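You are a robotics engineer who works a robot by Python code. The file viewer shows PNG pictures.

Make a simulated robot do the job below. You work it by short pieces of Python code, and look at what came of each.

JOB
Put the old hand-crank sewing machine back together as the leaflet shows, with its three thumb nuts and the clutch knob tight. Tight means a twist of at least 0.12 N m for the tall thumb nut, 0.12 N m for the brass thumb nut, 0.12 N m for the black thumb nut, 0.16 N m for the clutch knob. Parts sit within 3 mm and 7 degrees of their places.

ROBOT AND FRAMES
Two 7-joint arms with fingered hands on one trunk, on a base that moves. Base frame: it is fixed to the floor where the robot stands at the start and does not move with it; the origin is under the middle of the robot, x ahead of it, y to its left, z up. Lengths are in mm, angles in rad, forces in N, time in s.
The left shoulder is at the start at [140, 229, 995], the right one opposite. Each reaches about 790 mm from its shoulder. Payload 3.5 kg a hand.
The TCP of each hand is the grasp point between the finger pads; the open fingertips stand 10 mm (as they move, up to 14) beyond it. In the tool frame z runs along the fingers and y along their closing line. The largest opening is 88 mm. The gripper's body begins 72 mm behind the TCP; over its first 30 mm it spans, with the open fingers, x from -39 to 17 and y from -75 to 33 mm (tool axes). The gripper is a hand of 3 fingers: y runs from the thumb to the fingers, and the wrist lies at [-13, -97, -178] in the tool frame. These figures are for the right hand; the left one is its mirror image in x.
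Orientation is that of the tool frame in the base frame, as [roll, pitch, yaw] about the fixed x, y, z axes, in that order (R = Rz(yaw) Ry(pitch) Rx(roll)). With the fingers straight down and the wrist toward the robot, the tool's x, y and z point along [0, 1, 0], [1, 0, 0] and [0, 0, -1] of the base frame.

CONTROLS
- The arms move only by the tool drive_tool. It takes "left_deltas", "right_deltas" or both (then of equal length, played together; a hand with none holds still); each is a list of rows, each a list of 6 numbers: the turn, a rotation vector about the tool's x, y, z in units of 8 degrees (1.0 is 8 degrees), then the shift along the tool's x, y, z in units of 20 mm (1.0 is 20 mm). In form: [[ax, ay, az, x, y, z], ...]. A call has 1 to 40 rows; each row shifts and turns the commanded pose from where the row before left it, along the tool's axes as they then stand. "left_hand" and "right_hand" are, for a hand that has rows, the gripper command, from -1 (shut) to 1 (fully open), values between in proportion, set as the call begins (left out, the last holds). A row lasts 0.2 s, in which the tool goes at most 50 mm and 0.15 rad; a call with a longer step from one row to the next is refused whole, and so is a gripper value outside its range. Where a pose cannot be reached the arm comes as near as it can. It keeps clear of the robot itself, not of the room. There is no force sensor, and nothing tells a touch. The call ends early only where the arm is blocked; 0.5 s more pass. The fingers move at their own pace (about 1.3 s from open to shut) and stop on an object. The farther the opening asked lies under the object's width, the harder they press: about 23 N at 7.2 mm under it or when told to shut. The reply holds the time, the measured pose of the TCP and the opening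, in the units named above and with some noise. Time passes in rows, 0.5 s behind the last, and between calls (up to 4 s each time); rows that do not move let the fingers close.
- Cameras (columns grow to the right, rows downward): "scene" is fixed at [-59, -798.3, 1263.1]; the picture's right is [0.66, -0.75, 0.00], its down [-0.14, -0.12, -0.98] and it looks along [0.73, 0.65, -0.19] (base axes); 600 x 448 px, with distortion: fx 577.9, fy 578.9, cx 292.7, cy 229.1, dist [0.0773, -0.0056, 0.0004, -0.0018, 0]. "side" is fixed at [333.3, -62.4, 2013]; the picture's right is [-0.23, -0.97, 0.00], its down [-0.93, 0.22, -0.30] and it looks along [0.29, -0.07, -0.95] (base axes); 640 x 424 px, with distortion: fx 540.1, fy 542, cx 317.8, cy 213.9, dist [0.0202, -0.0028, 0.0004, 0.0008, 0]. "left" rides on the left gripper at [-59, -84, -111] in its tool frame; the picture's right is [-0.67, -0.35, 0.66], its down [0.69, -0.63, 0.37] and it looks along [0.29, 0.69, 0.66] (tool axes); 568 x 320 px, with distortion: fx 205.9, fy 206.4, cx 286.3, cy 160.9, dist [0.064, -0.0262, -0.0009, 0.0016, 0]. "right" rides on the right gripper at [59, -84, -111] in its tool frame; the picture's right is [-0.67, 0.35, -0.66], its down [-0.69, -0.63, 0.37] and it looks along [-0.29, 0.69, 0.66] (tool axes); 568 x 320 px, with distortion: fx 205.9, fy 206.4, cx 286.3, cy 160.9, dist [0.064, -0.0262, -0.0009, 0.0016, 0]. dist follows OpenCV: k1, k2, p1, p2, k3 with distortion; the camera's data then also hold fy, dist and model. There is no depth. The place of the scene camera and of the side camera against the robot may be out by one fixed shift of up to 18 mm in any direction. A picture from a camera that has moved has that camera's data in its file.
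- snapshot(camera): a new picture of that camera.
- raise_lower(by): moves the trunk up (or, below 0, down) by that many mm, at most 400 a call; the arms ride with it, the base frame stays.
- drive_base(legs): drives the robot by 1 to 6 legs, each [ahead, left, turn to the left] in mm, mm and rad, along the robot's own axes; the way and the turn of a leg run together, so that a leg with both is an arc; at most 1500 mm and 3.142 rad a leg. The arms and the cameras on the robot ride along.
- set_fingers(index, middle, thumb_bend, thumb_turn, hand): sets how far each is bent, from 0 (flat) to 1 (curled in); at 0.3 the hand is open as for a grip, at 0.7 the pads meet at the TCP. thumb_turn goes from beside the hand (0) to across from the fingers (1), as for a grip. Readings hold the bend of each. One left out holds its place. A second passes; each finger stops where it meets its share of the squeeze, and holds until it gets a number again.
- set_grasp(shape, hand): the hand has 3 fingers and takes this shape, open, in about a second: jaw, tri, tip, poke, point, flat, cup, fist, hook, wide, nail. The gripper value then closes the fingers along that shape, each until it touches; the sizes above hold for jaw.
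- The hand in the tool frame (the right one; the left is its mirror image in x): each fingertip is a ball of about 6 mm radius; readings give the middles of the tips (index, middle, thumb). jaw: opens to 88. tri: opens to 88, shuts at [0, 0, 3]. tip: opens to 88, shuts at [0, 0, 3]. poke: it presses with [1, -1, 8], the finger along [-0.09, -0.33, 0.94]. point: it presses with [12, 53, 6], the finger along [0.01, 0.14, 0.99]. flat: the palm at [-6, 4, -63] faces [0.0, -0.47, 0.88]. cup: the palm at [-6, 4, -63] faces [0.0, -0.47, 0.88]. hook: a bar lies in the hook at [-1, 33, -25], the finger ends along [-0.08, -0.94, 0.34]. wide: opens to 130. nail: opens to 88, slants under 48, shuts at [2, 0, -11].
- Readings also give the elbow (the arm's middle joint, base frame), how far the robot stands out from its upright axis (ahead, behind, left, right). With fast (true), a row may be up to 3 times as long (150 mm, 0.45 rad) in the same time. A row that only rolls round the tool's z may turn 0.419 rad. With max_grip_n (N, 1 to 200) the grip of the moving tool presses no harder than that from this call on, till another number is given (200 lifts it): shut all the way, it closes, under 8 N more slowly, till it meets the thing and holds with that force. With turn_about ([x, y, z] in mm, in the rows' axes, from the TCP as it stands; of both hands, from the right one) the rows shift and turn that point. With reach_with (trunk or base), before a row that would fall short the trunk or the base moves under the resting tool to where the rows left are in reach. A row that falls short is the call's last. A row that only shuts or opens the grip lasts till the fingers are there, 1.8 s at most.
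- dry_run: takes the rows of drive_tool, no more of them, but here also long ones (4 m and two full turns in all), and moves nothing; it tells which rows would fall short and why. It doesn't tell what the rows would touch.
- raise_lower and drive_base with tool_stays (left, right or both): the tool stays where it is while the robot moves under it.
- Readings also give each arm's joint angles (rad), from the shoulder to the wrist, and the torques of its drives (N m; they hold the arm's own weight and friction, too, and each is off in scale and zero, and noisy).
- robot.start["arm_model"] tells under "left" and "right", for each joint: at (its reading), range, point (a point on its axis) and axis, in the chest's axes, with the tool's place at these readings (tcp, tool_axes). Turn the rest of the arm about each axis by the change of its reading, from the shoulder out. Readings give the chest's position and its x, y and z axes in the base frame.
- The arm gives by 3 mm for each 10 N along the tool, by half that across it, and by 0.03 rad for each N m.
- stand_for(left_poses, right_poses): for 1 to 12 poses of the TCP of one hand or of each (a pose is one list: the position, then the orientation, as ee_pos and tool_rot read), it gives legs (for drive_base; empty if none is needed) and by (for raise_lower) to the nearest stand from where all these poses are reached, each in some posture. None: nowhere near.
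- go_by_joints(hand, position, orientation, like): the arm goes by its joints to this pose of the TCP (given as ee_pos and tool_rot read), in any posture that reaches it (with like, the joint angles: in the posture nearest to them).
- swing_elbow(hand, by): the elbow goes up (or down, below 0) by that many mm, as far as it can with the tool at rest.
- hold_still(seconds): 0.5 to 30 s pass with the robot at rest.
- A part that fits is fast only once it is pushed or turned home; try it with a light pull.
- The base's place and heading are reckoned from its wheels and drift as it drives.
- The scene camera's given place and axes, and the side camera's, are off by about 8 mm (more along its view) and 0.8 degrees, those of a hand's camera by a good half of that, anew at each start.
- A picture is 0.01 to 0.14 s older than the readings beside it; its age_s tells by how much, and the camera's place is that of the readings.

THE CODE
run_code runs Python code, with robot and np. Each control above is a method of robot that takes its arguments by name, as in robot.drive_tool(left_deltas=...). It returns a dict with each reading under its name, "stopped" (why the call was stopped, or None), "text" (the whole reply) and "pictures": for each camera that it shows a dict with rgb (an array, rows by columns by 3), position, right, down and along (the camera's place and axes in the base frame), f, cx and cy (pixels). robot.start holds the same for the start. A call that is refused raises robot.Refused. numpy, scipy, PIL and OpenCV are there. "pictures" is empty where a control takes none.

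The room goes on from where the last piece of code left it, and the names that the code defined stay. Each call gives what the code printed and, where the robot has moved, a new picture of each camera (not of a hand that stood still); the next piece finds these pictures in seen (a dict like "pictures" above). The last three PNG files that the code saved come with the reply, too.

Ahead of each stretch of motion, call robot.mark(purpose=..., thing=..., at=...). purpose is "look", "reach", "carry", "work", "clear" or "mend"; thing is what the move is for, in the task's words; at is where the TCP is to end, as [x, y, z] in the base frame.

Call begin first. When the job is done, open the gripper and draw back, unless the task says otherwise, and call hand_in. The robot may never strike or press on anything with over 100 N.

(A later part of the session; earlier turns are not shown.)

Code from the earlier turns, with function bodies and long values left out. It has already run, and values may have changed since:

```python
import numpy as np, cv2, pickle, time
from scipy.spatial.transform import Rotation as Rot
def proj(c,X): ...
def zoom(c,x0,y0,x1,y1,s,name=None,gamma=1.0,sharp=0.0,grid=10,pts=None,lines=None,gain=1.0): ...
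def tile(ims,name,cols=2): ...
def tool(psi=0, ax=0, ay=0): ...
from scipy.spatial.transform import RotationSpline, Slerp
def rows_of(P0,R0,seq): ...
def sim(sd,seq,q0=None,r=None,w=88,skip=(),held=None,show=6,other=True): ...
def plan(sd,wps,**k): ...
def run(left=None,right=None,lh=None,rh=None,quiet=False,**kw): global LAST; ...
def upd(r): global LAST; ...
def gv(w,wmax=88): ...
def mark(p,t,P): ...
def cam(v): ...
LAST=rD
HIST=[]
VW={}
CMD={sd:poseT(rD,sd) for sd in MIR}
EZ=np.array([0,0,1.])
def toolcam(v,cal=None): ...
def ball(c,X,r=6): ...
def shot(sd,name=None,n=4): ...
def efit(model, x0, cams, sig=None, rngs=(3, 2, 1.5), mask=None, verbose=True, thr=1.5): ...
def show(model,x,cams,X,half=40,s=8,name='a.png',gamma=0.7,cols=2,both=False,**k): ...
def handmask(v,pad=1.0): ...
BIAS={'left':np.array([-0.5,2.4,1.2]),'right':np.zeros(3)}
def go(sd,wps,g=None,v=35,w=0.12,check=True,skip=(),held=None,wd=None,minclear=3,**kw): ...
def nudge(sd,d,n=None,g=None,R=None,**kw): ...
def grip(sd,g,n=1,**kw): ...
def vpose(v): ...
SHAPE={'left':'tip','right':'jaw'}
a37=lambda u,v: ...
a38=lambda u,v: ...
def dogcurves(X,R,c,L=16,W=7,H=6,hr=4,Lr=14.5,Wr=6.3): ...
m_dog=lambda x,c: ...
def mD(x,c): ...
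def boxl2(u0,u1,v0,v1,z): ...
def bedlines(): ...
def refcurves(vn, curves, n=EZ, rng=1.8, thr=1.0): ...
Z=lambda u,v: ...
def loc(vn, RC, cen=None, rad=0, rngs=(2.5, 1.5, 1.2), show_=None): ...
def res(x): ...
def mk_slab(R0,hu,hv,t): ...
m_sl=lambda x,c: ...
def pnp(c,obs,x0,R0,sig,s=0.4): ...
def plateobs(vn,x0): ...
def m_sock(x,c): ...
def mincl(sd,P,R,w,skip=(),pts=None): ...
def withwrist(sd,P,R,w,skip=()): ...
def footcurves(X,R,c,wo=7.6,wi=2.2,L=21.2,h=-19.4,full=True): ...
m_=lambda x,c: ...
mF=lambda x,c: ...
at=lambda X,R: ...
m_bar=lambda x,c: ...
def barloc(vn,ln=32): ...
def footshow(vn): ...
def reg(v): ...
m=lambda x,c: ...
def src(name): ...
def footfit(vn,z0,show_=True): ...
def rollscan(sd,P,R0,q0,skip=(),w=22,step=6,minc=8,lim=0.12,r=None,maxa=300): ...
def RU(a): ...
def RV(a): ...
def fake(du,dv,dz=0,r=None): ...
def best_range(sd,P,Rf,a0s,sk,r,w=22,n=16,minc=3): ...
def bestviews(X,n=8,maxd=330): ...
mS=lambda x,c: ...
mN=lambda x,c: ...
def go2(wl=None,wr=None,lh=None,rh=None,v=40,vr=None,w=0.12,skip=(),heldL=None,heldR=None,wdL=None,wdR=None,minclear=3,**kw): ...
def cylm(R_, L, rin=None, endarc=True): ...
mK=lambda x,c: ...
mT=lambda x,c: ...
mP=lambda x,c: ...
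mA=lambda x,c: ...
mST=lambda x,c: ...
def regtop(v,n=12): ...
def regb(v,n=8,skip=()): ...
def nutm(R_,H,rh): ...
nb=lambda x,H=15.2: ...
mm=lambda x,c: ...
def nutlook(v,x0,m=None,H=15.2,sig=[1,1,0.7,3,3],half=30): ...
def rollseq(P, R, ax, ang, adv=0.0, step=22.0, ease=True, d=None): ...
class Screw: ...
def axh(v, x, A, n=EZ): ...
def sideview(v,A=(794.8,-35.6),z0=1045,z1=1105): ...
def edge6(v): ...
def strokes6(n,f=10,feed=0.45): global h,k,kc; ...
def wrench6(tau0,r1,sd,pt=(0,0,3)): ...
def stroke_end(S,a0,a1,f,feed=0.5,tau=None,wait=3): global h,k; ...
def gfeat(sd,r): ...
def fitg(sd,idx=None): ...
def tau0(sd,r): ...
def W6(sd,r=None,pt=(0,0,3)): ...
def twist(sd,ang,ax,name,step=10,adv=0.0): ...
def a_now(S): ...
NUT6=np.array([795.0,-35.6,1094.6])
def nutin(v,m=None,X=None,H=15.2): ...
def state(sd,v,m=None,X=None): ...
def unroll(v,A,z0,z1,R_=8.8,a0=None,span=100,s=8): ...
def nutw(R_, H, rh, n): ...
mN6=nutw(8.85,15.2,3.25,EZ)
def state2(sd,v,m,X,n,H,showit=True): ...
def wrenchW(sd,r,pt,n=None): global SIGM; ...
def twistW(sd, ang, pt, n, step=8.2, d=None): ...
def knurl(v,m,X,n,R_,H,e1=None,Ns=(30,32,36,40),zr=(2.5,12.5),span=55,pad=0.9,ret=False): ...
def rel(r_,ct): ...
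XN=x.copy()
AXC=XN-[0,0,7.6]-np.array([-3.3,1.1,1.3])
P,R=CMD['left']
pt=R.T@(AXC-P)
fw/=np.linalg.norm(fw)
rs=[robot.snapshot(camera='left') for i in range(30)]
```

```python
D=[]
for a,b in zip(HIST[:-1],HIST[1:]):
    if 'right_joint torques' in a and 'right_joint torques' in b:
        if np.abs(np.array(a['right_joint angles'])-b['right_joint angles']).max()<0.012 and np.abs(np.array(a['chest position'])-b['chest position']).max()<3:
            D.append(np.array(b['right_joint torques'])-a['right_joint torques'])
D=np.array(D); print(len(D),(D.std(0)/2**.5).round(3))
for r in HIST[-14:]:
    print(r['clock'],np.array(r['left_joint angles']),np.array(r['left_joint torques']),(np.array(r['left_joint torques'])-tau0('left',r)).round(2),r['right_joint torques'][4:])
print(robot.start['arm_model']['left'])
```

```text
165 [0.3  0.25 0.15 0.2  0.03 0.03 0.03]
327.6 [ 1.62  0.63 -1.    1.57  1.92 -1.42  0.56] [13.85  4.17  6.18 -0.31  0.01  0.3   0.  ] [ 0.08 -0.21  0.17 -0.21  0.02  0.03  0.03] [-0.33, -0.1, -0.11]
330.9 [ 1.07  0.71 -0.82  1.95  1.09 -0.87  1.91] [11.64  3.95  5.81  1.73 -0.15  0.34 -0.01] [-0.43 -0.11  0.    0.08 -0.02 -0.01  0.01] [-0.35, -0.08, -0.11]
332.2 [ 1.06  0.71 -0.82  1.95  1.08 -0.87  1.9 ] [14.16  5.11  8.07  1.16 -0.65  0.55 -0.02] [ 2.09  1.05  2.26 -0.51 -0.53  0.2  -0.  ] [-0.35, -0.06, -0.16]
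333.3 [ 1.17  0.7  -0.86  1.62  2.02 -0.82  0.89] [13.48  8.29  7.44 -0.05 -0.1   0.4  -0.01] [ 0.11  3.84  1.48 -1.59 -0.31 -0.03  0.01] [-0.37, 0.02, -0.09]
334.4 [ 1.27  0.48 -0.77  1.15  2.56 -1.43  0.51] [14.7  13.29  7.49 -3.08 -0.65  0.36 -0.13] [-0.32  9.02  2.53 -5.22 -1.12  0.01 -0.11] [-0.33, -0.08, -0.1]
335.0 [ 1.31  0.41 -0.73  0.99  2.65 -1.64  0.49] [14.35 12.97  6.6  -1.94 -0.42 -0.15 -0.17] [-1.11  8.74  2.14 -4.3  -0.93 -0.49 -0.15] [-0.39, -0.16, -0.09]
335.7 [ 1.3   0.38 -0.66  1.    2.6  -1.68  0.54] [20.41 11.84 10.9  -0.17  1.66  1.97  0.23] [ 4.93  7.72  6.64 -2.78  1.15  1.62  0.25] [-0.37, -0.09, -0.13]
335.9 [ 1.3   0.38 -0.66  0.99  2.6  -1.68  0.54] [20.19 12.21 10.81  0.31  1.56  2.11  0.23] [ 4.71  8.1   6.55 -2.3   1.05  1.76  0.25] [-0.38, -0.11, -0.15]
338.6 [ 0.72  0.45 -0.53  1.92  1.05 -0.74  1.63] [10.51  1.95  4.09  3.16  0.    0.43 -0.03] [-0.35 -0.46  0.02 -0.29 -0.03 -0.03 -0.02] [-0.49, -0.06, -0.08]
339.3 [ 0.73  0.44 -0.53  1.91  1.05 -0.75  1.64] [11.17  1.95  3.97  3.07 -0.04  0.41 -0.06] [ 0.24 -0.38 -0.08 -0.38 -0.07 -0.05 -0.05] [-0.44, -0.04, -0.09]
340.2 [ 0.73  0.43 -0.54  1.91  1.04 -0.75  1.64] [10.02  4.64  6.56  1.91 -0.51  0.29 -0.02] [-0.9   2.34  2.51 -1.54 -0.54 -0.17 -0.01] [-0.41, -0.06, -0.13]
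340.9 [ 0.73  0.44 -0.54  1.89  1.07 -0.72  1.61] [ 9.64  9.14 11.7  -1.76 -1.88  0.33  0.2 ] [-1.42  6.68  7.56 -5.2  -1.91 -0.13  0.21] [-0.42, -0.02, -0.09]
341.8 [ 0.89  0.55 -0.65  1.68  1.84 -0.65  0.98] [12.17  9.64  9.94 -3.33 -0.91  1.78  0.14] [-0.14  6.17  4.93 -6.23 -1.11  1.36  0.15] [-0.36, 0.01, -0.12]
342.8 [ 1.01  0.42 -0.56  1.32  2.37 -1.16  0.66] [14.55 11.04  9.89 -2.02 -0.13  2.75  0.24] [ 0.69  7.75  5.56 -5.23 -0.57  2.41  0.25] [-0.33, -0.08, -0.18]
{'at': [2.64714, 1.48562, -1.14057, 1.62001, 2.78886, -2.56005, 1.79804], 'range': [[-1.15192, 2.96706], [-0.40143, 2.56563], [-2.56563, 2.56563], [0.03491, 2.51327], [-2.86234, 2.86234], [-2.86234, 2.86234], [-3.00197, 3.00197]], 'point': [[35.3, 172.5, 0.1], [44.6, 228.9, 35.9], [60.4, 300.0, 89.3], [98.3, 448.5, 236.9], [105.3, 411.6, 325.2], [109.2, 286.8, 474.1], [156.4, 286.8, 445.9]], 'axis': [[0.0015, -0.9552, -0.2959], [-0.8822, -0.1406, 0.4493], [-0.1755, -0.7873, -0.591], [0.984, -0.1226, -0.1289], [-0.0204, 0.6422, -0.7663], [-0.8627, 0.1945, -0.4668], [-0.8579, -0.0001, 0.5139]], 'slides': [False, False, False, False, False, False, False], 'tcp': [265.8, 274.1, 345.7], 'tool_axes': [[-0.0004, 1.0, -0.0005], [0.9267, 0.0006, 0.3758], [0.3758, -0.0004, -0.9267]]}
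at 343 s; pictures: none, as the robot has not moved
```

```python
Hs={r['clock']:r for r in HIST}
for v in ['T7','T8','T9','T10','T11','T12','T14','T15','T16','T17','T18']:
    r=VW[v]['r']; P,R=vpose(v); c=cam(v); c['mask']=handmask(v,0.7)
    x=efit(mN6,NUT6+[0,0,.8],[c],[1.5,1.5,1.5],(4,3,2,1.5),verbose=False)
    w=wrenchW('left',r,R.T@(x-[0,0,7.6]-P),EZ)
    y=R[:,1]*[1,1,0]; y/=np.linalg.norm(y); f=np.cross(EZ,y); f*=np.sign(f@R[:,2]); B=np.c_[y,f,EZ]
    tp=np.array(r['left_fingertips'])@R.T+P-x
    print(v,r['clock'],'psi %.0f tilt %.0f'%(np.degrees(np.arctan2(y[1],y[0])),np.degrees(np.arccos(-R[2,2]))),'nut',x.round(1),'F(y,fw,up)',(w[:3]@B).round(1),'M %.2f+-%.2f'%(w[5],SIGM),'idx',(tp[0]@B).round(1),'th',(tp[2]@B).round(1),'cmd-act',((VW[v]['cmd']['left'][0]-P)@B).round(1))
```

```text
T7 332.2 psi -8 tilt 62 nut [ 795.4  -35.4 1095.4] F(y,fw,up) [-3.2  2.5 -3.7] M 0.37+-0.11 idx [10.7  4.1 -5.2] th [-12.7   0.5 -10. ] cmd-act [ 2.1 -0.6  0.3]
T8 333.3 psi -32 tilt 62 nut [ 794.9  -35.6 1095.6] F(y,fw,up) [ 2.7  7.6 -2. ] M -0.06+-0.11 idx [ 9.9  4.6 -8.3] th [-11.4   5.2  -8. ] cmd-act [ 2.1 -5.8 -1. ]
T9 334.4 psi -56 tilt 62 nut [ 795.4  -36.  1095.9] F(y,fw,up) [ 4.5 17.6 -1.9] M 0.06+-0.11 idx [ 9.1  5.8 -8.3] th [-10.4   6.6  -6.8] cmd-act [ -0.7 -10.7  -1.4]
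T10 335.0 psi -63 tilt 62 nut [ 795.6  -35.5 1094.6] F(y,fw,up) [ 8.  15.6 -1.8] M 0.07+-0.11 idx [10.   5.2 -9.9] th [-11.7   5.   -6.8] cmd-act [-0.2 -8.7 -0.5]
T11 335.7 psi -63 tilt 62 nut [ 794.7  -35.4 1095.2] F(y,fw,up) [  3.7  15.6 -14.1] M -0.05+-0.10 idx [ 9.8  5.3 -5. ] th [-11.5   3.8  -3.6] cmd-act [ 0.5 -9.5  4. ]
T12 335.9 psi -63 tilt 62 nut [ 794.8  -35.4 1095.2] F(y,fw,up) [  2.9  15.5 -13.8] M -0.10+-0.10 idx [ 9.8  5.3 -5. ] th [-11.5   3.8  -3.5] cmd-act [ 0.4 -9.5  3.9]
T14 338.6 psi -6 tilt 82 nut [ 795.4  -35.8 1096.1] F(y,fw,up) [-1.  -0.6  0.2] M 0.08+-0.24 idx [ 21.3   2.1 -11.1] th [-22.8   1.3 -10.3] cmd-act [ 3.5  0.7 -1.3]
T15 340.2 psi -6 tilt 82 nut [ 795.1  -36.4 1095.8] F(y,fw,up) [-2.5  7.1  0. ] M 0.23+-0.23 idx [ 7.8  6.4 -7.3] th [-10.4   6.8  -7.6] cmd-act [ 4.8 -4.4 -1.1]
T16 340.9 psi -6 tilt 82 nut [ 794.9  -35.7 1095.1] F(y,fw,up) [-10.4  15.7  -1.5] M -0.34+-0.24 idx [ 8.6  5.7 -6. ] th [-10.7   7.6  -6.7] cmd-act [ 9.2 -8.6 -0.9]
T17 341.8 psi -22 tilt 82 nut [ 795.3  -36.  1094.7] F(y,fw,up) [-12.5  13.1  -0.7] M 0.43+-0.27 idx [ 9.2  4.5 -5.4] th [-11.2   5.7  -8.6] cmd-act [ 6.8 -9.  -0. ]
T18 342.8 psi -41 tilt 82 nut [ 795.6  -35.7 1095.5] F(y,fw,up) [-7.4 17.  -3.3] M -0.32+-0.30 idx [10.1  3.6 -5.5] th [-10.3   5.9  -7. ] cmd-act [  5.7 -10.7  -1.4]
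at 343 s; pictures: none, as the robot has not moved
```

```python
ims=[]
for v in ['T7','T8','T9','T10','T11','T15']:
    c=toolcam(v); t=np.array(VW[v]['r']['left_fingertips'])
    o=zoom(c,260,175,330,245,9,None,0.6,sharp=0.6,grid=10,lines=[proj(c,ball(p,5.5,c)) for p in (t[0],t[2])] if 0 else None,pts={'i':proj(c,t[0]),'t':proj(c,t[2])})
    cv2.putText(o,v,(40,60),0,1,(255,255,0),2); ims.append(o)
tile(ims,'a.png',3)
for v in ['T7','T8','T9','T10','T11']: print(v,VW[v]['cmd']['left'][0].round(1))
```

```text
T7 [ 798.7  -33.4 1085.9]
T8 [ 799.3  -34.  1085.9]
T9 [ 801.1  -31.3 1085.9]
T10 [ 800.9  -31.  1085.9]
T11 [ 800.9  -31.  1095.9]
at 343 s; pictures: a.png
```

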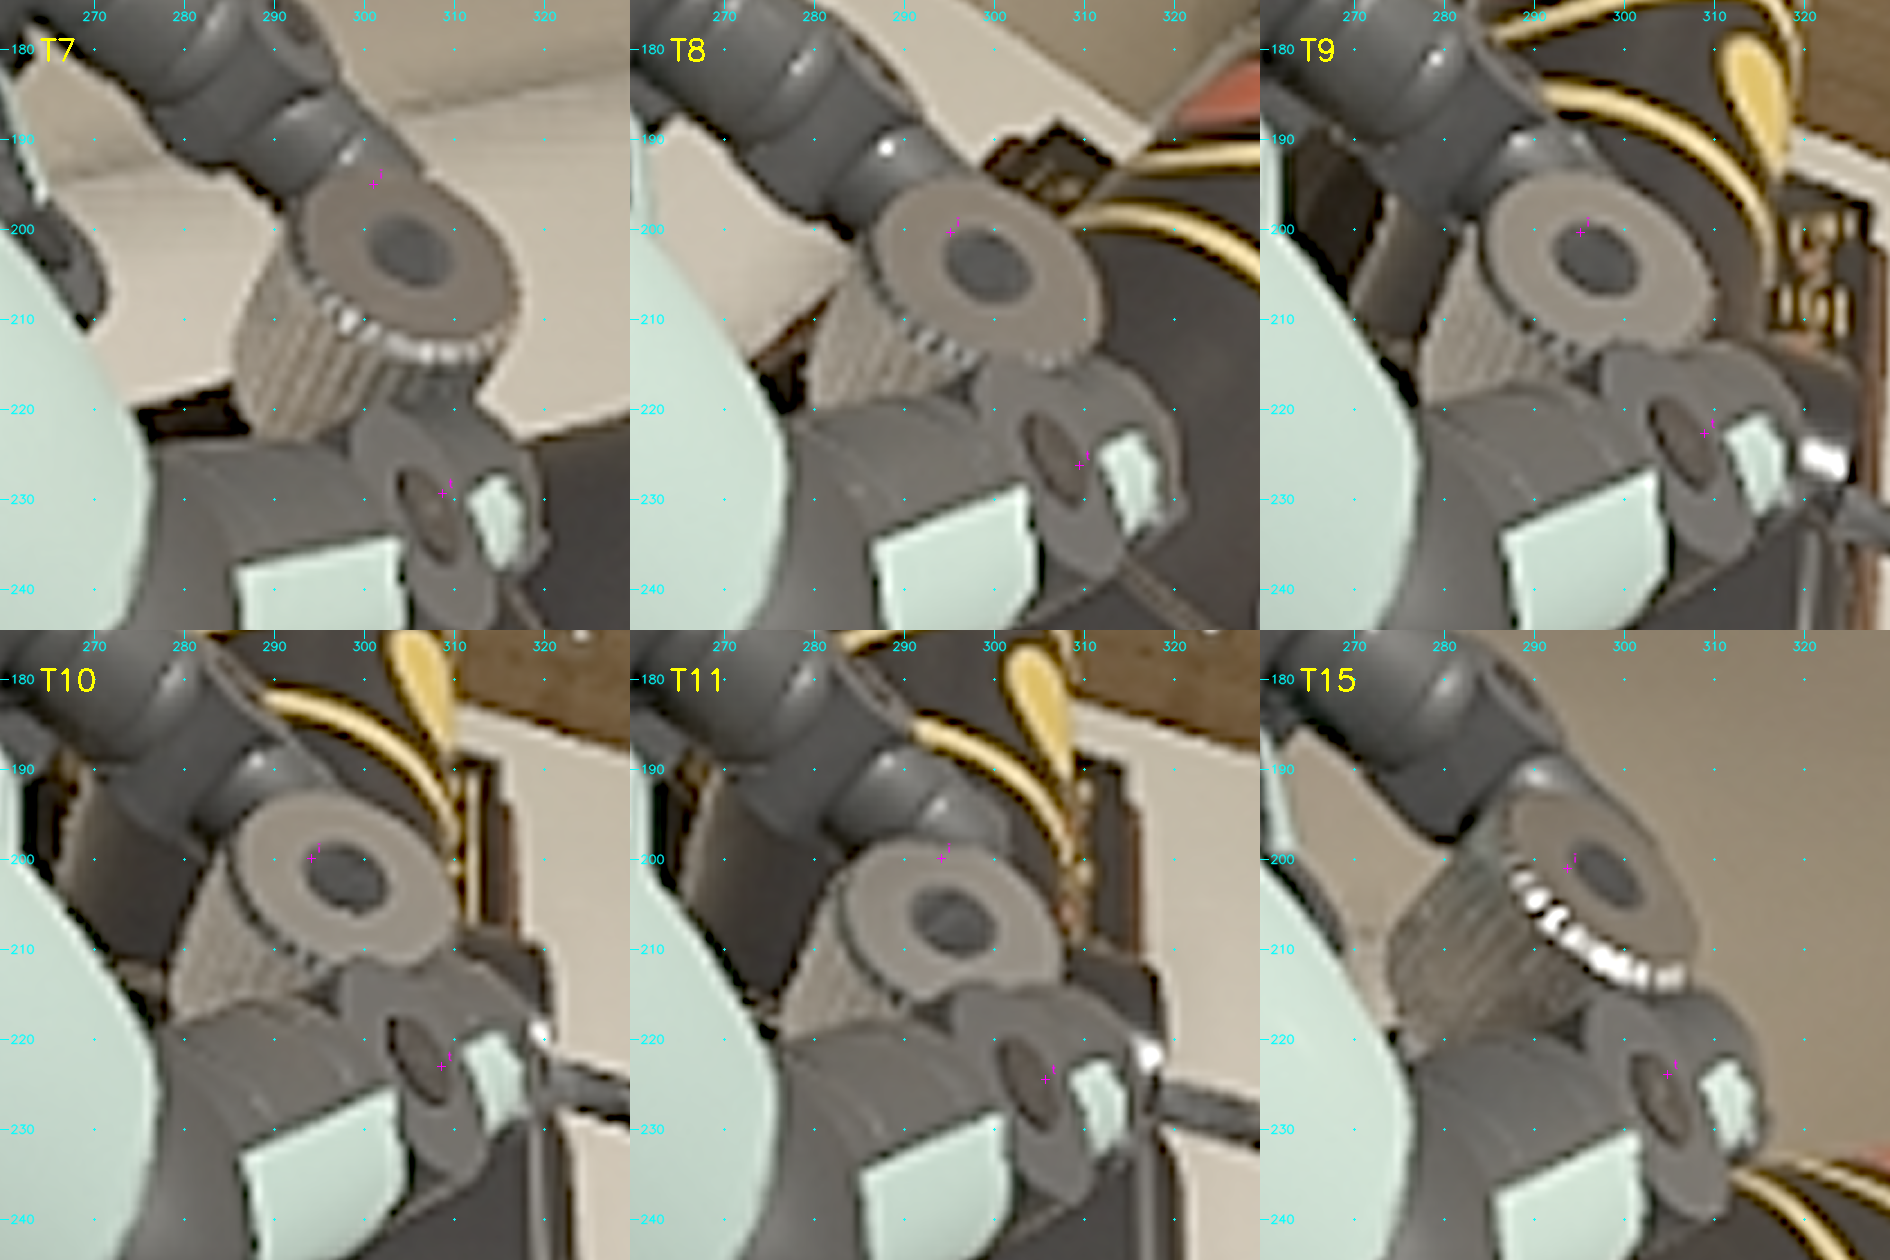

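```python
print(BIAS,SHAPE)
Pa,Ra=vpose('T18'); Pc,Rc=CMD['left']
mark('reach','tall thumb nut',NUT6+[0,0,22])
# relax the load while opening
P0=NUT6+[0,0,-7]+Rc[:,2]*1.0-np.array([-3.3,1.1,1.3])
run(left=[(0.5*(Pc+P0),Rc),(P0,Rc)],lh=gv(44),quiet=True)
print(LAST['left_width'],LAST['left_fingertips'])
BIAS['left']=np.array([-2.5,0.8,1.5])
Rt=tool(-8)
Rm=Slerp([0,1],Rot.from_matrix([Rc,Rt]))(0.25).as_matrix()
wps=[(NUT6+[0,4,14],Rm),(NUT6+[-1.5,0,30],Rt)]
s_=plan('left',[(np.array(P)-BIAS['left'],R) for P,R in wps],v=35,w=0.14)
q,wo,Q=sim('left',[(P+BIAS['left'],R) for P,R in s_],w=44,skip=('topstud',),show=6)
print(robot.dry_run(left_deltas=rows_of(*CMD['left'],s_))['text'][:300])
```

```text
{'left': array([-1.5,  0.3,  2.3]), 'right': array([0., 0., 0.])} {'left': 'tip', 'right': 'jaw'}
NOTE ["left joints allow a turn about the tool's z of: [1.222, -1.745]"]
20.8 [[-1.1, 9.8, 1.6], [6.8, -2.6, -48.6], [-0.9, -22.3, 3.5]]
left 12 rows ikerr 0.0 q [ 1.92  0.56 -1.33  1.65  1.77 -1.73  1.96] elbow [ 656.  274. 1299.] | upper/chest 8@11, tips/nut6 12@1, fingers/nut6 13@0, fingers/head 26@0, tips/head 30@0, tips/marm 40@0
every row is in reach
left fingertips at the last pose, as now bent (base frame): [[759.0, -302.0, 1122.0], [738.0, -284.0, 1170.0], [713.0, -281.0, 1122.0]]
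at 344 s; pictures: scene, left, side
```

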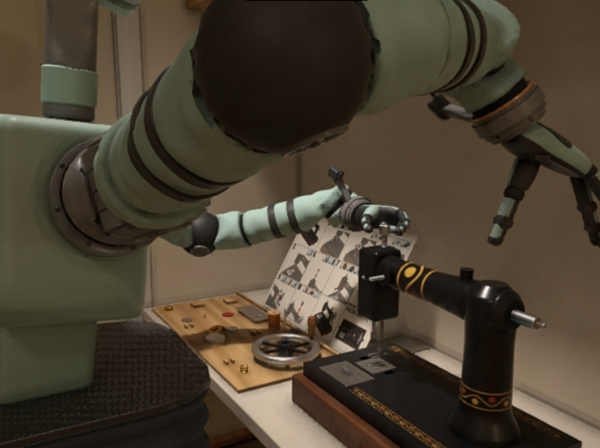

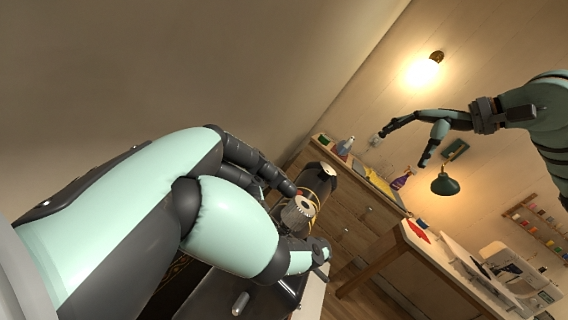

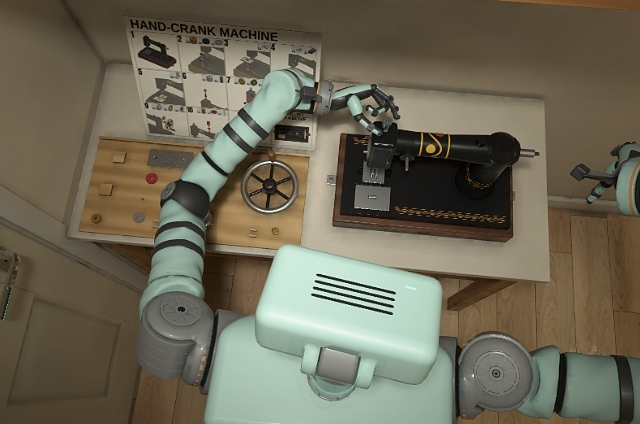

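```python
Rc=CMD['left'][1]; Rt=tool(-35)
Rm=Slerp([0,1],Rot.from_matrix([Rc,Rt]))(0.25).as_matrix()
r=go('left',[(NUT6+[0,4,14],Rm),(NUT6+[-1.5,0,26],Rt)],g=gv(44),w=0.14,skip=('topstud',),wd=40)
r=upd(robot.set_grasp(shape='jaw',hand='left')); SHAPE['left']='jaw'
r=nudge('left',[0,0,-10],n=2,g=gv(1.0),quiet=True); r=grip('left',gv(1.0),1)
shot('left','T19',8); c=cam('T19'); c['mask']=handmask('T19',0.7)
x=efit(mN6,NUT6,[c],[1.5,1.5,1.5],(4,3,2,1.5)); show(mN6,x,[c],x,35,10,'a.png',both=True,gamma=0.6)
P,R=vpose('T19'); print('nut top in tool',R.T@(x-P))
```

```text
left 12 rows ikerr 0.0 q [ 1.72  0.61 -1.12  1.68  1.69 -1.56  1.34] elbow [ 665.  307. 1247.] | upper/chest 9@11, tips/nut6 10@0, fingers/nut6 11@0, fingers/head 27@0
NOTE ["left joints allow a turn about the tool's z of: [1.92, -1.571]"]
left P [ 794.5  -35.1 1120.4] err [-1.5  1.3  1.3] rot [ 0.3 -0.2  0.2] w 44.1 q [ 1.72  0.61 -1.11  1.69  1.69 -1.57  1.36] elb [ 665.  311. 1250.] stop None
NOTE ["left joints allow a turn about the tool's z of: [1.92, -1.571]"]
NOTE ["left joints allow a turn about the tool's z of: [1.92, -1.571]"]
left P [ 793.8  -35.4 1111.2] err [-2.2  1.   2.1] rot [ 0.2 -0.2  0.2] w 38.3 q [ 1.71  0.61 -1.12  1.7   1.67 -1.56  1.37] elb [ 665.  311. 1244.] stop None
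tips [[-4.6, 21.3, 3.6], [8.4, 25.0, 3.5], [0.3, -25.6, 3.5]] [0.57, 0.52, 0.51, 1.0]
T19 ee-cmd [-2.2  1.   2.1] cam-cmd [-3.7  1.2  0.6] rot [ 0.19 -0.08  0.08]
fit [ 795.04  -34.91 1094.76] +- [0.63 0.12 0.82] n 91 med px 0.16
nut top in tool [ 1.4   1.42 15.72]
at 350 s; pictures: scene, left, side, a.png
```

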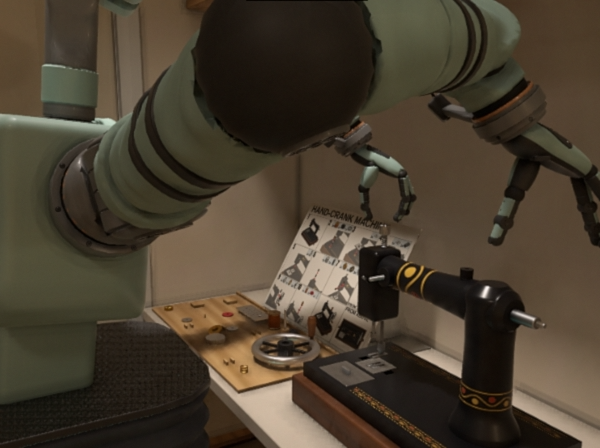

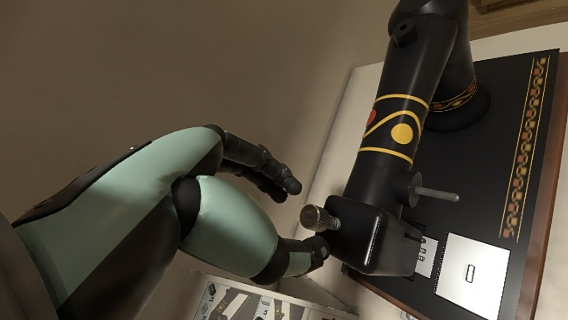

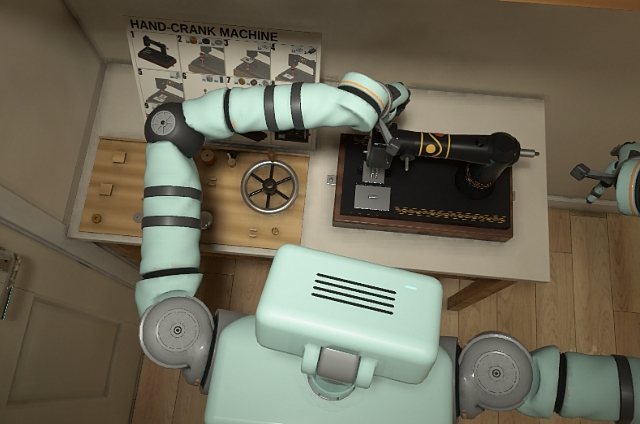

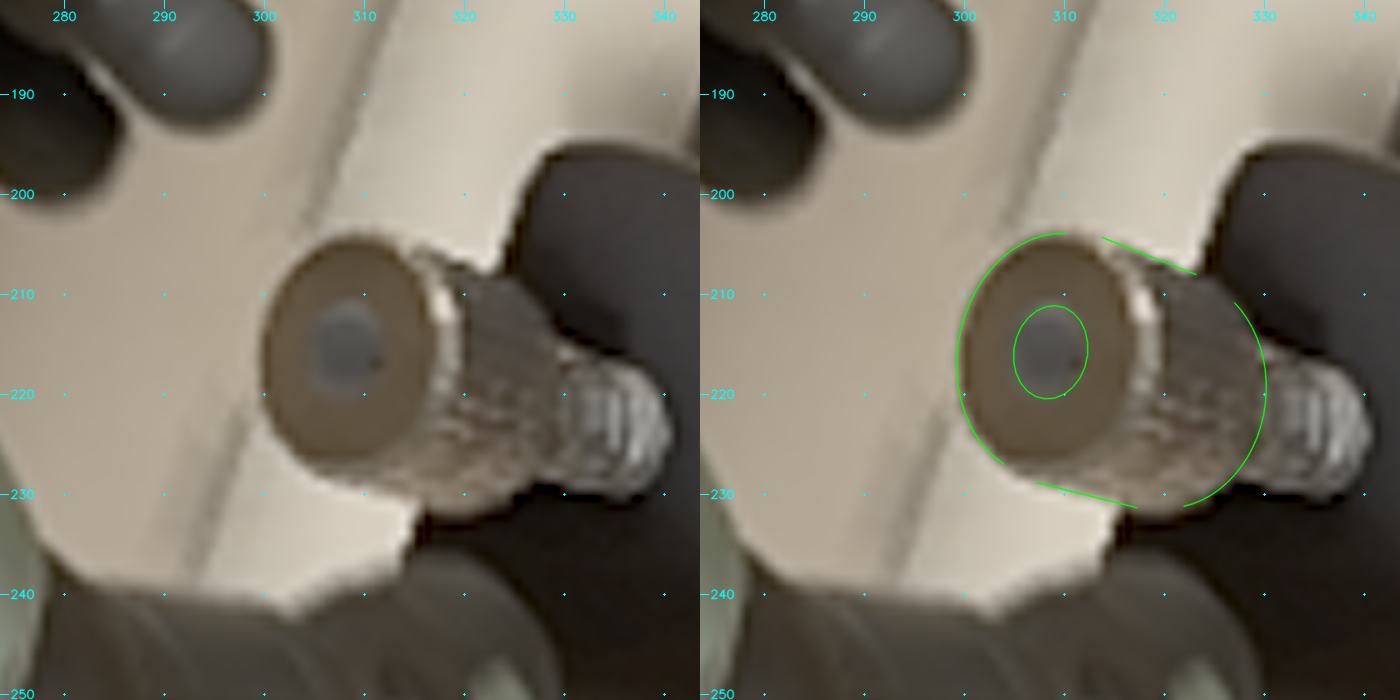

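```python
r=upd(robot.hold_still(seconds=0.5)); print(r['clock'],r['left_width'],r['left_fingertips'],r['left_bend'])
shot('left','T20',12); c=cam('T20'); c['mask']=handmask('T20',0.7)
x=efit(mN6,NUT6,[c],[1.5,1.5,1.5],(4,3,2,1.5)); show(mN6,x,[c],x+[0,0,10],35,12,'a.png',both=True,gamma=0.5)
P,R=vpose('T20'); print('nut top in tool',R.T@(x-P))
```

```text
351.1 0.0 [[-5.4, 1.8, 3.3], [9.0, 1.9, 2.0], [0.0, -6.5, 1.6]] [0.71, 0.71, 0.7, 1.0]
T20 ee-cmd [-2.2  1.   2.1] cam-cmd [-3.7  1.2  0.6] rot [ 0.2  -0.08  0.08]
fit [ 794.64  -34.95 1093.89] +- [0.73 0.15 1.08] n 58 med px 0.27
nut top in tool [ 1.13  1.12 16.58]
at 351 s; pictures: scene, left, side, a.png
```

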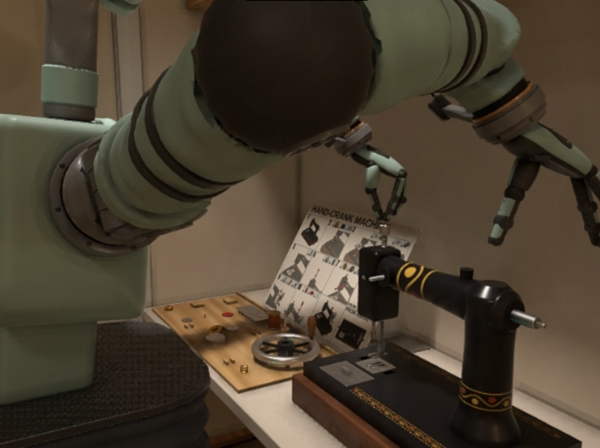

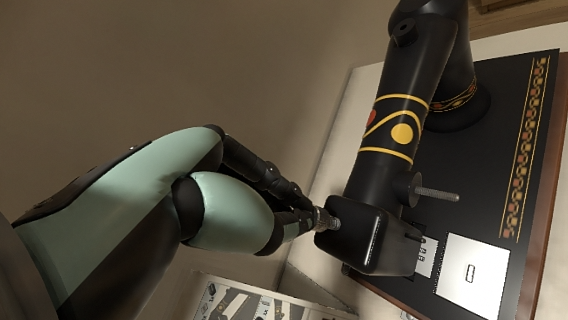

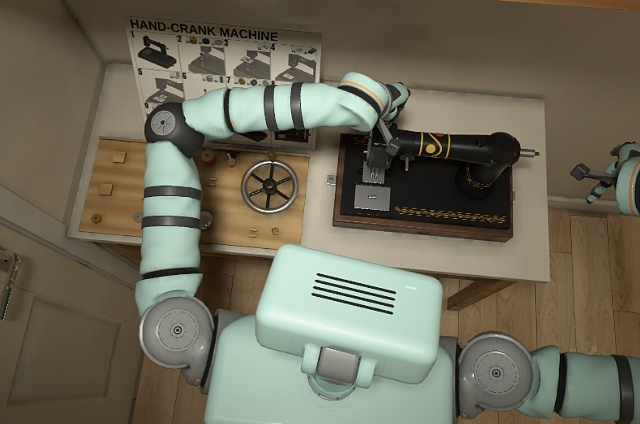

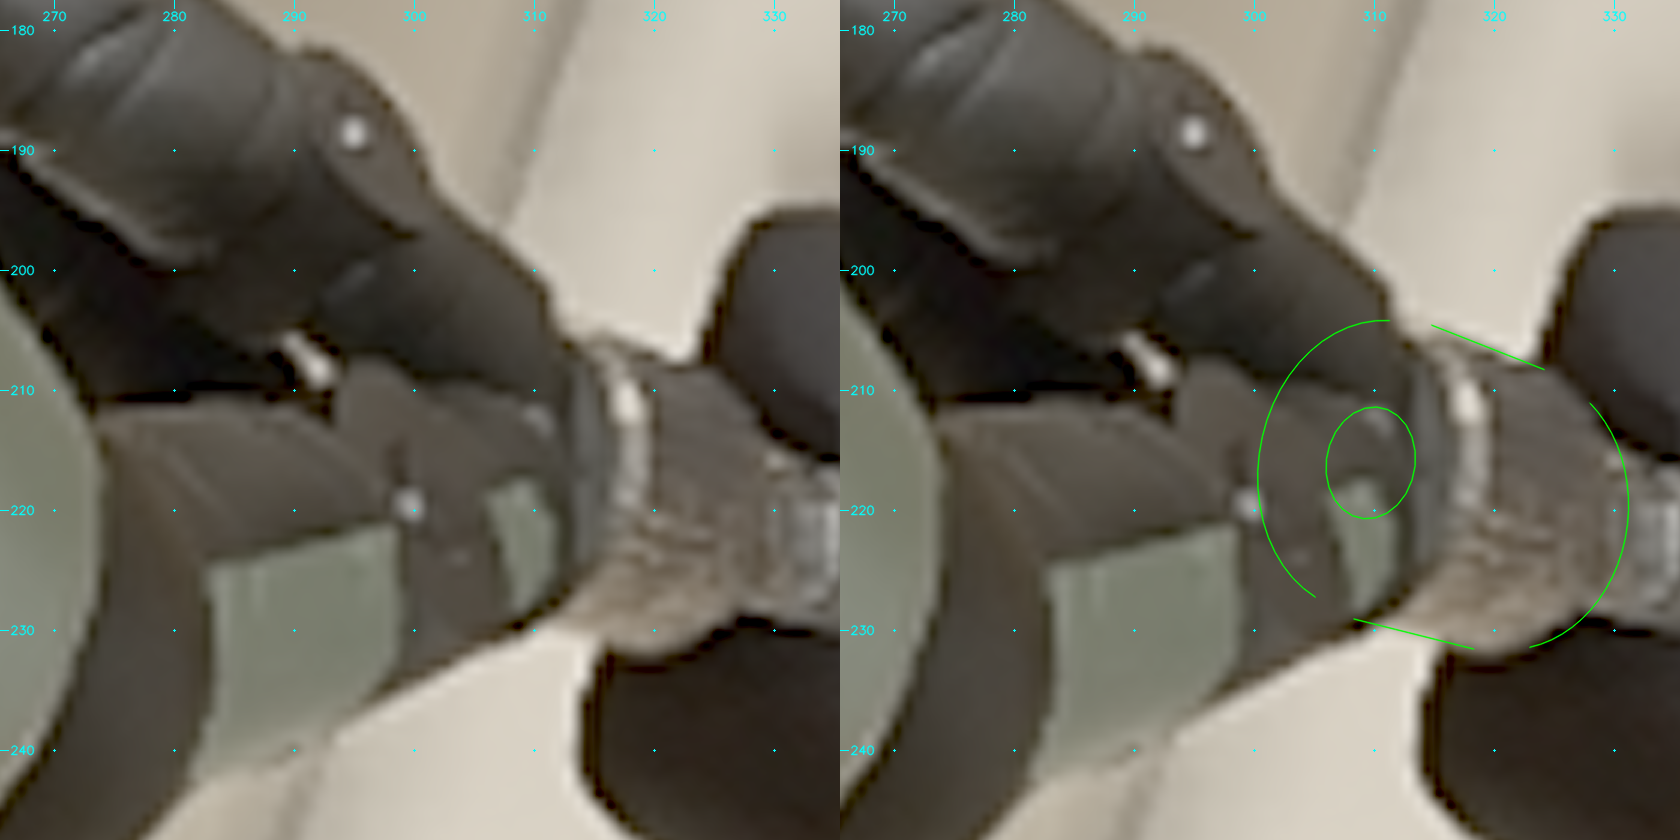

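```python
def tripod(t):
    t=np.array(t)[:,:2]; A=2*(t[1:]-t[0]); b=(t[1:]**2).sum(1)-(t[0]**2).sum(); c=np.linalg.solve(A,b); return c.round(2),round(float(np.linalg.norm(t[0]-c)),2)
r=grip('left',gv(3.0),1,quiet=True)
print(r['clock'],r['left_width'],tripod(r['left_fingertips']))
shot('left','T21',12)
tile([zoom(toolcam(v),265,175,335,245,11,None,0.5) for v in ('T20','T21')],'a.png',2)
```

```text
NOTE ["left joints allow a turn about the tool's z of: [1.92, -1.571]"]
tips [[-6.5, 7.1, 4.1], [10.3, 6.6, 2.6], [0.2, -7.8, 1.8]] [0.66, 0.69, 0.68, 1.0]
351.9 2.6 (array([1.75, 1.85]), 9.78)
T21 ee-cmd [-2.2  1.   2.1] cam-cmd [-3.7  1.2  0.6] rot [ 0.19 -0.08  0.08]
at 352 s; pictures: scene, side, a.png
```

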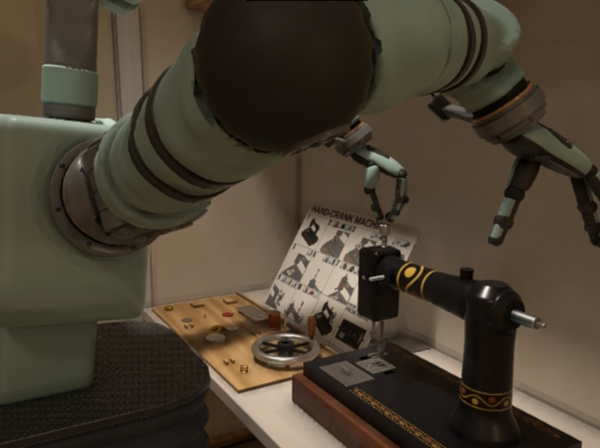

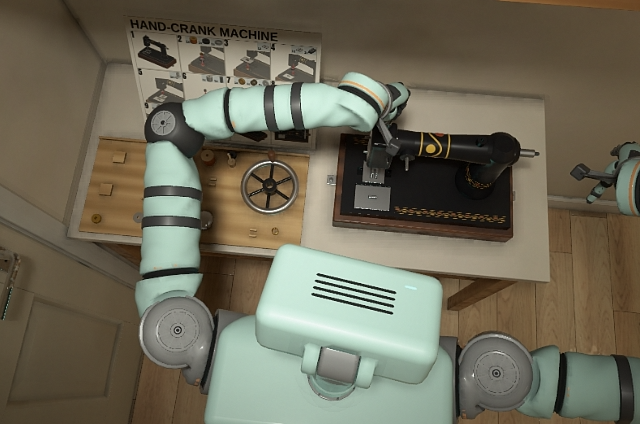

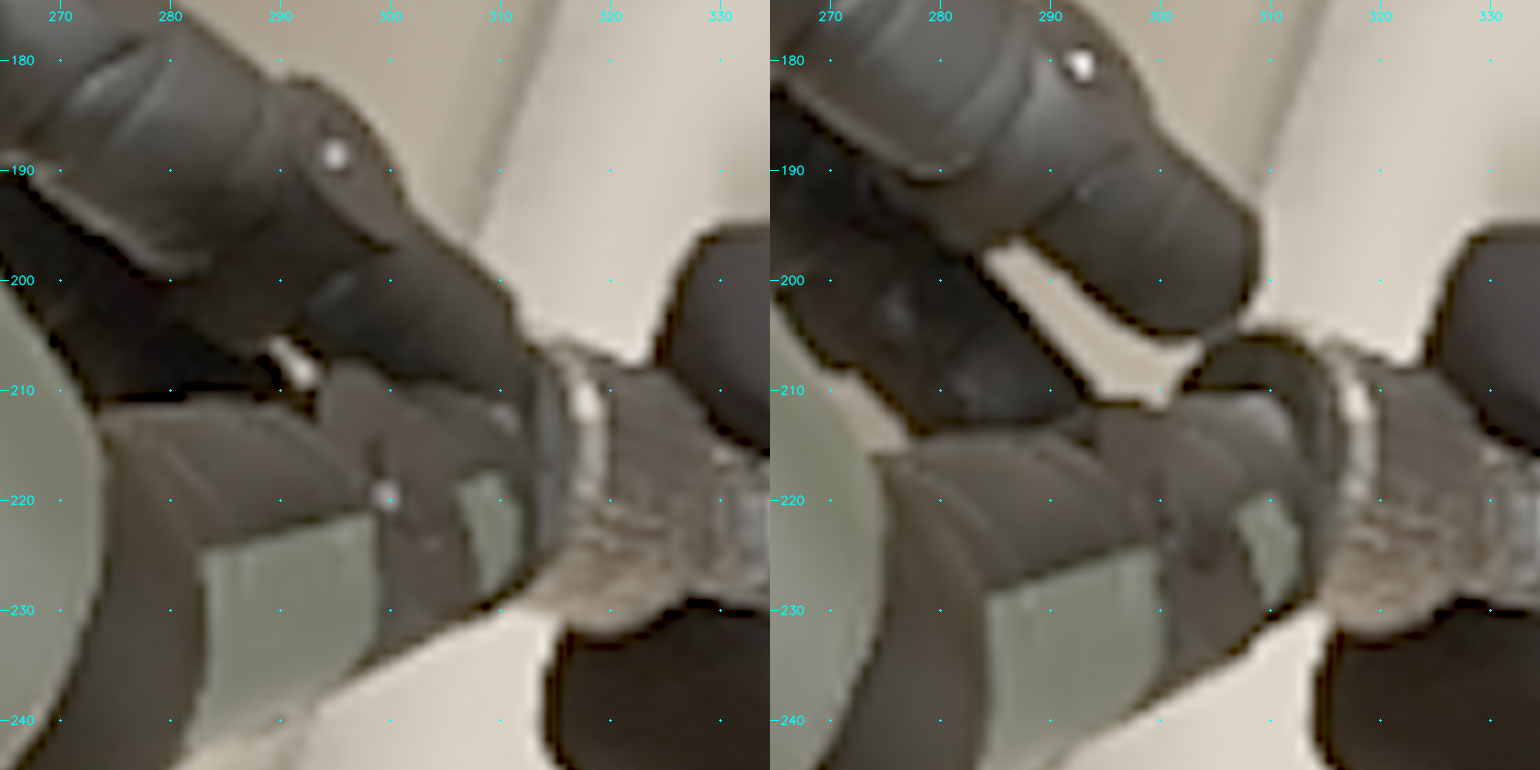

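```python
mark('work','tall thumb nut',NUT6+[0,0,6])
P,R=CMD['left']; rF=LAST
nudge('left',R@np.array([-0.5,0.1,0])+[0,0,-15],n=3,quiet=True)
def st3(v,X=NUT6,m=None,n=EZ,H=15.2,R_=8.85,sd='left',pic=True):
    m=m or mN6; shot(sd,v,8); c=cam(v); c['mask']=handmask(v,0.7); x=efit(m,X,[c],[1,1,1],(3,2,1.5),verbose=False)
    P,R=vpose(v); ct=R.T@(x-P); w=wrenchW(sd,LAST,ct,n)
    print('  top in tool',ct.round(1),'F tool',(R.T@w[:3]).round(1),'M %.3f+-%.2f'%(w[3:]@n,SIGM),'w',LAST[sd+'_width'],LAST[sd+'_fingertips'],tripod(LAST[sd+'_fingertips']))
    if pic: show(m,x,[c],x+np.array(n)*3,32,12,'a.png',both=True,gamma=0.5)
    return ct,w
st3('T22'); print(knurl('T19',mN6,NUT6,EZ,8.85,15.2,Ns=(30,)),knurl('T22',mN6,NUT6,EZ,8.85,15.2,Ns=(30,)))
```

```text
NOTE ["left joints allow a turn about the tool's z of: [1.92, -1.571]"]
T22 ee-cmd [-1.5  1.3  9.9] cam-cmd [-4.6  1.6  9.4] rot [-0.15 -0.69  0.22]
  top in tool [1.  1.4 9.1] F tool [  1.9   5.  -19.8] M -0.025+-0.05 w 6.2 [[-5.1, 8.4, 2.6], [10.4, 6.6, 1.9], [0.5, -6.4, 2.1]] (array([2.09, 2.66]), 9.2)
([(30, np.float64(0.24), 24)], 161, -176) ([(30, np.float64(0.21), -17)], 157, -176)
at 353 s; pictures: scene, left, side, a.png
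```

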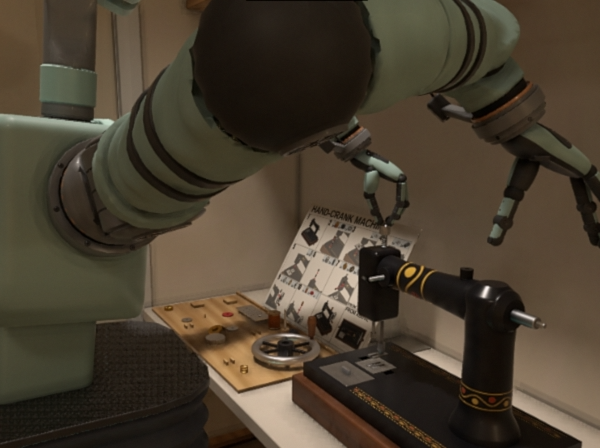

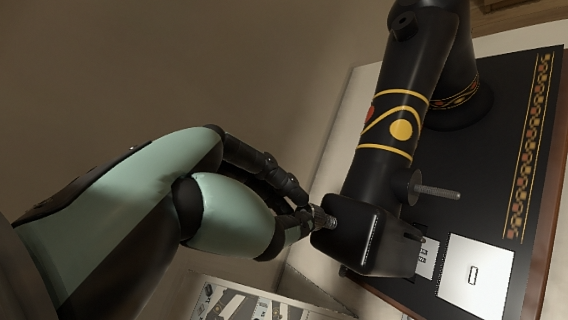

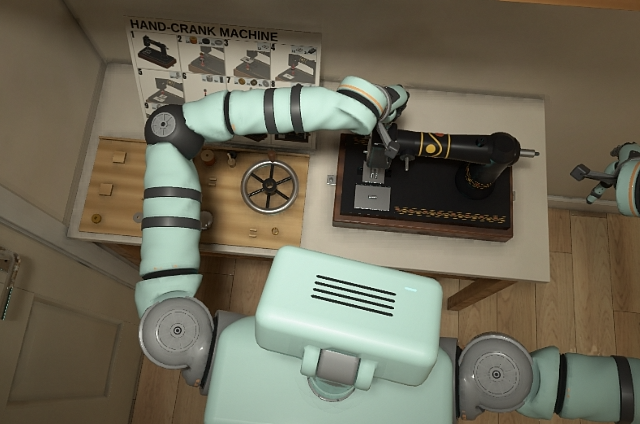

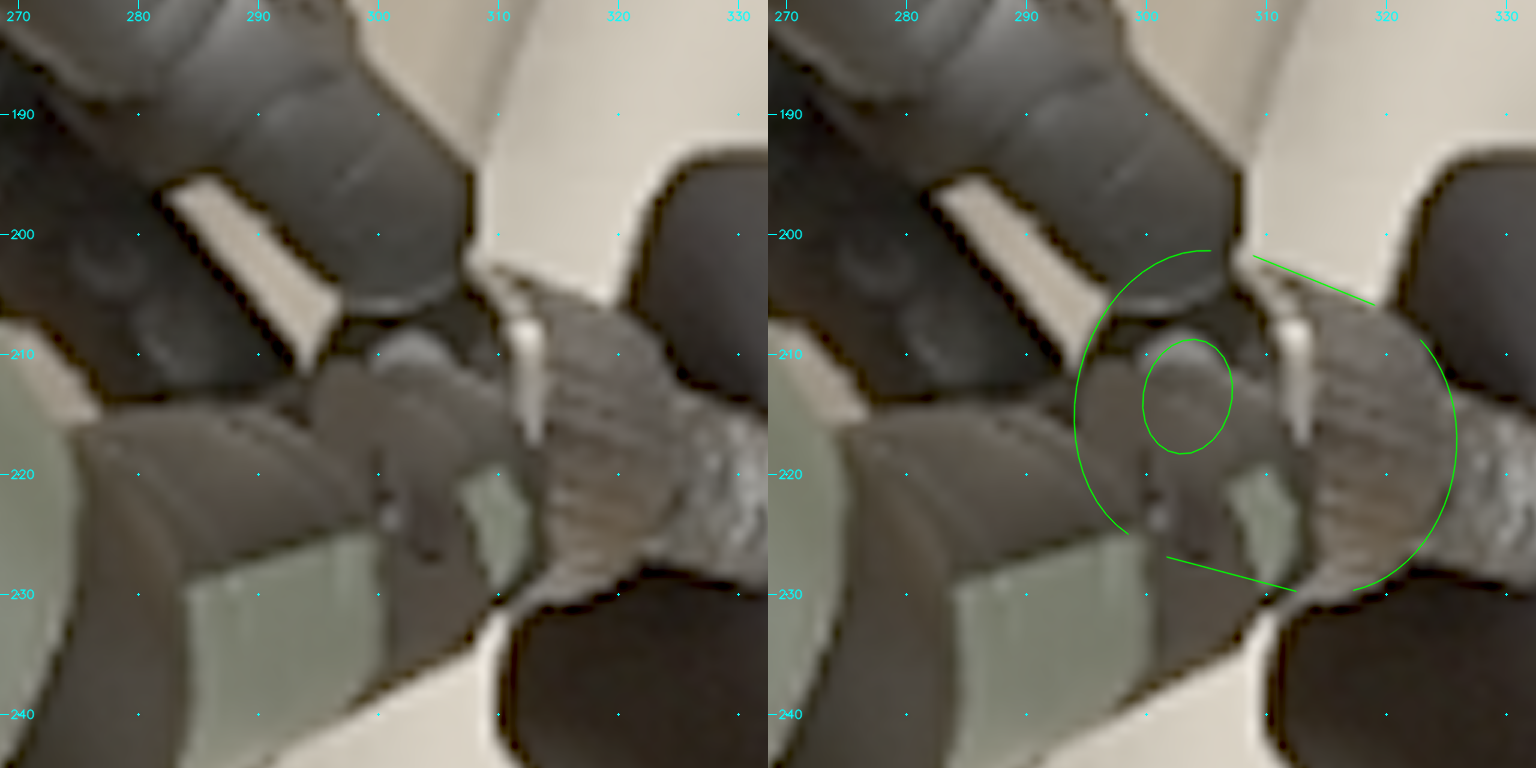

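```python
P,R=CMD['left']
nudge('left',R@np.array([1.2,3.6,0])+[0,0,-9.5],n=2,quiet=True)
st3('T23'); print(knurl('T23',mN6,NUT6,EZ,8.85,15.2,Ns=(30,)),LAST['left_joint torques'])
```

```text
NOTE ["left joints allow a turn about the tool's z of: [2.094, -1.571]"]
T23 ee-cmd [-6.2  1.5 16.8] cam-cmd [-4.6  0.5 17.3] rot [-0.27 -0.8   0.24]
  top in tool [1.3 0.  7.5] F tool [ -0.3  -1.3 -36.5] M -0.007+-0.05 w 7.0 [[-4.9, 7.0, 3.7], [10.0, 6.0, 0.5], [0.7, -7.3, 1.7]] (array([2.22, 1.54]), 8.97)
([(30, np.float64(0.25), -1)], 158, -176) [-1.82, -0.5, -8.36, 0.15, 1.95, -0.98, -0.26]
at 354 s; pictures: scene, side, a.png
```

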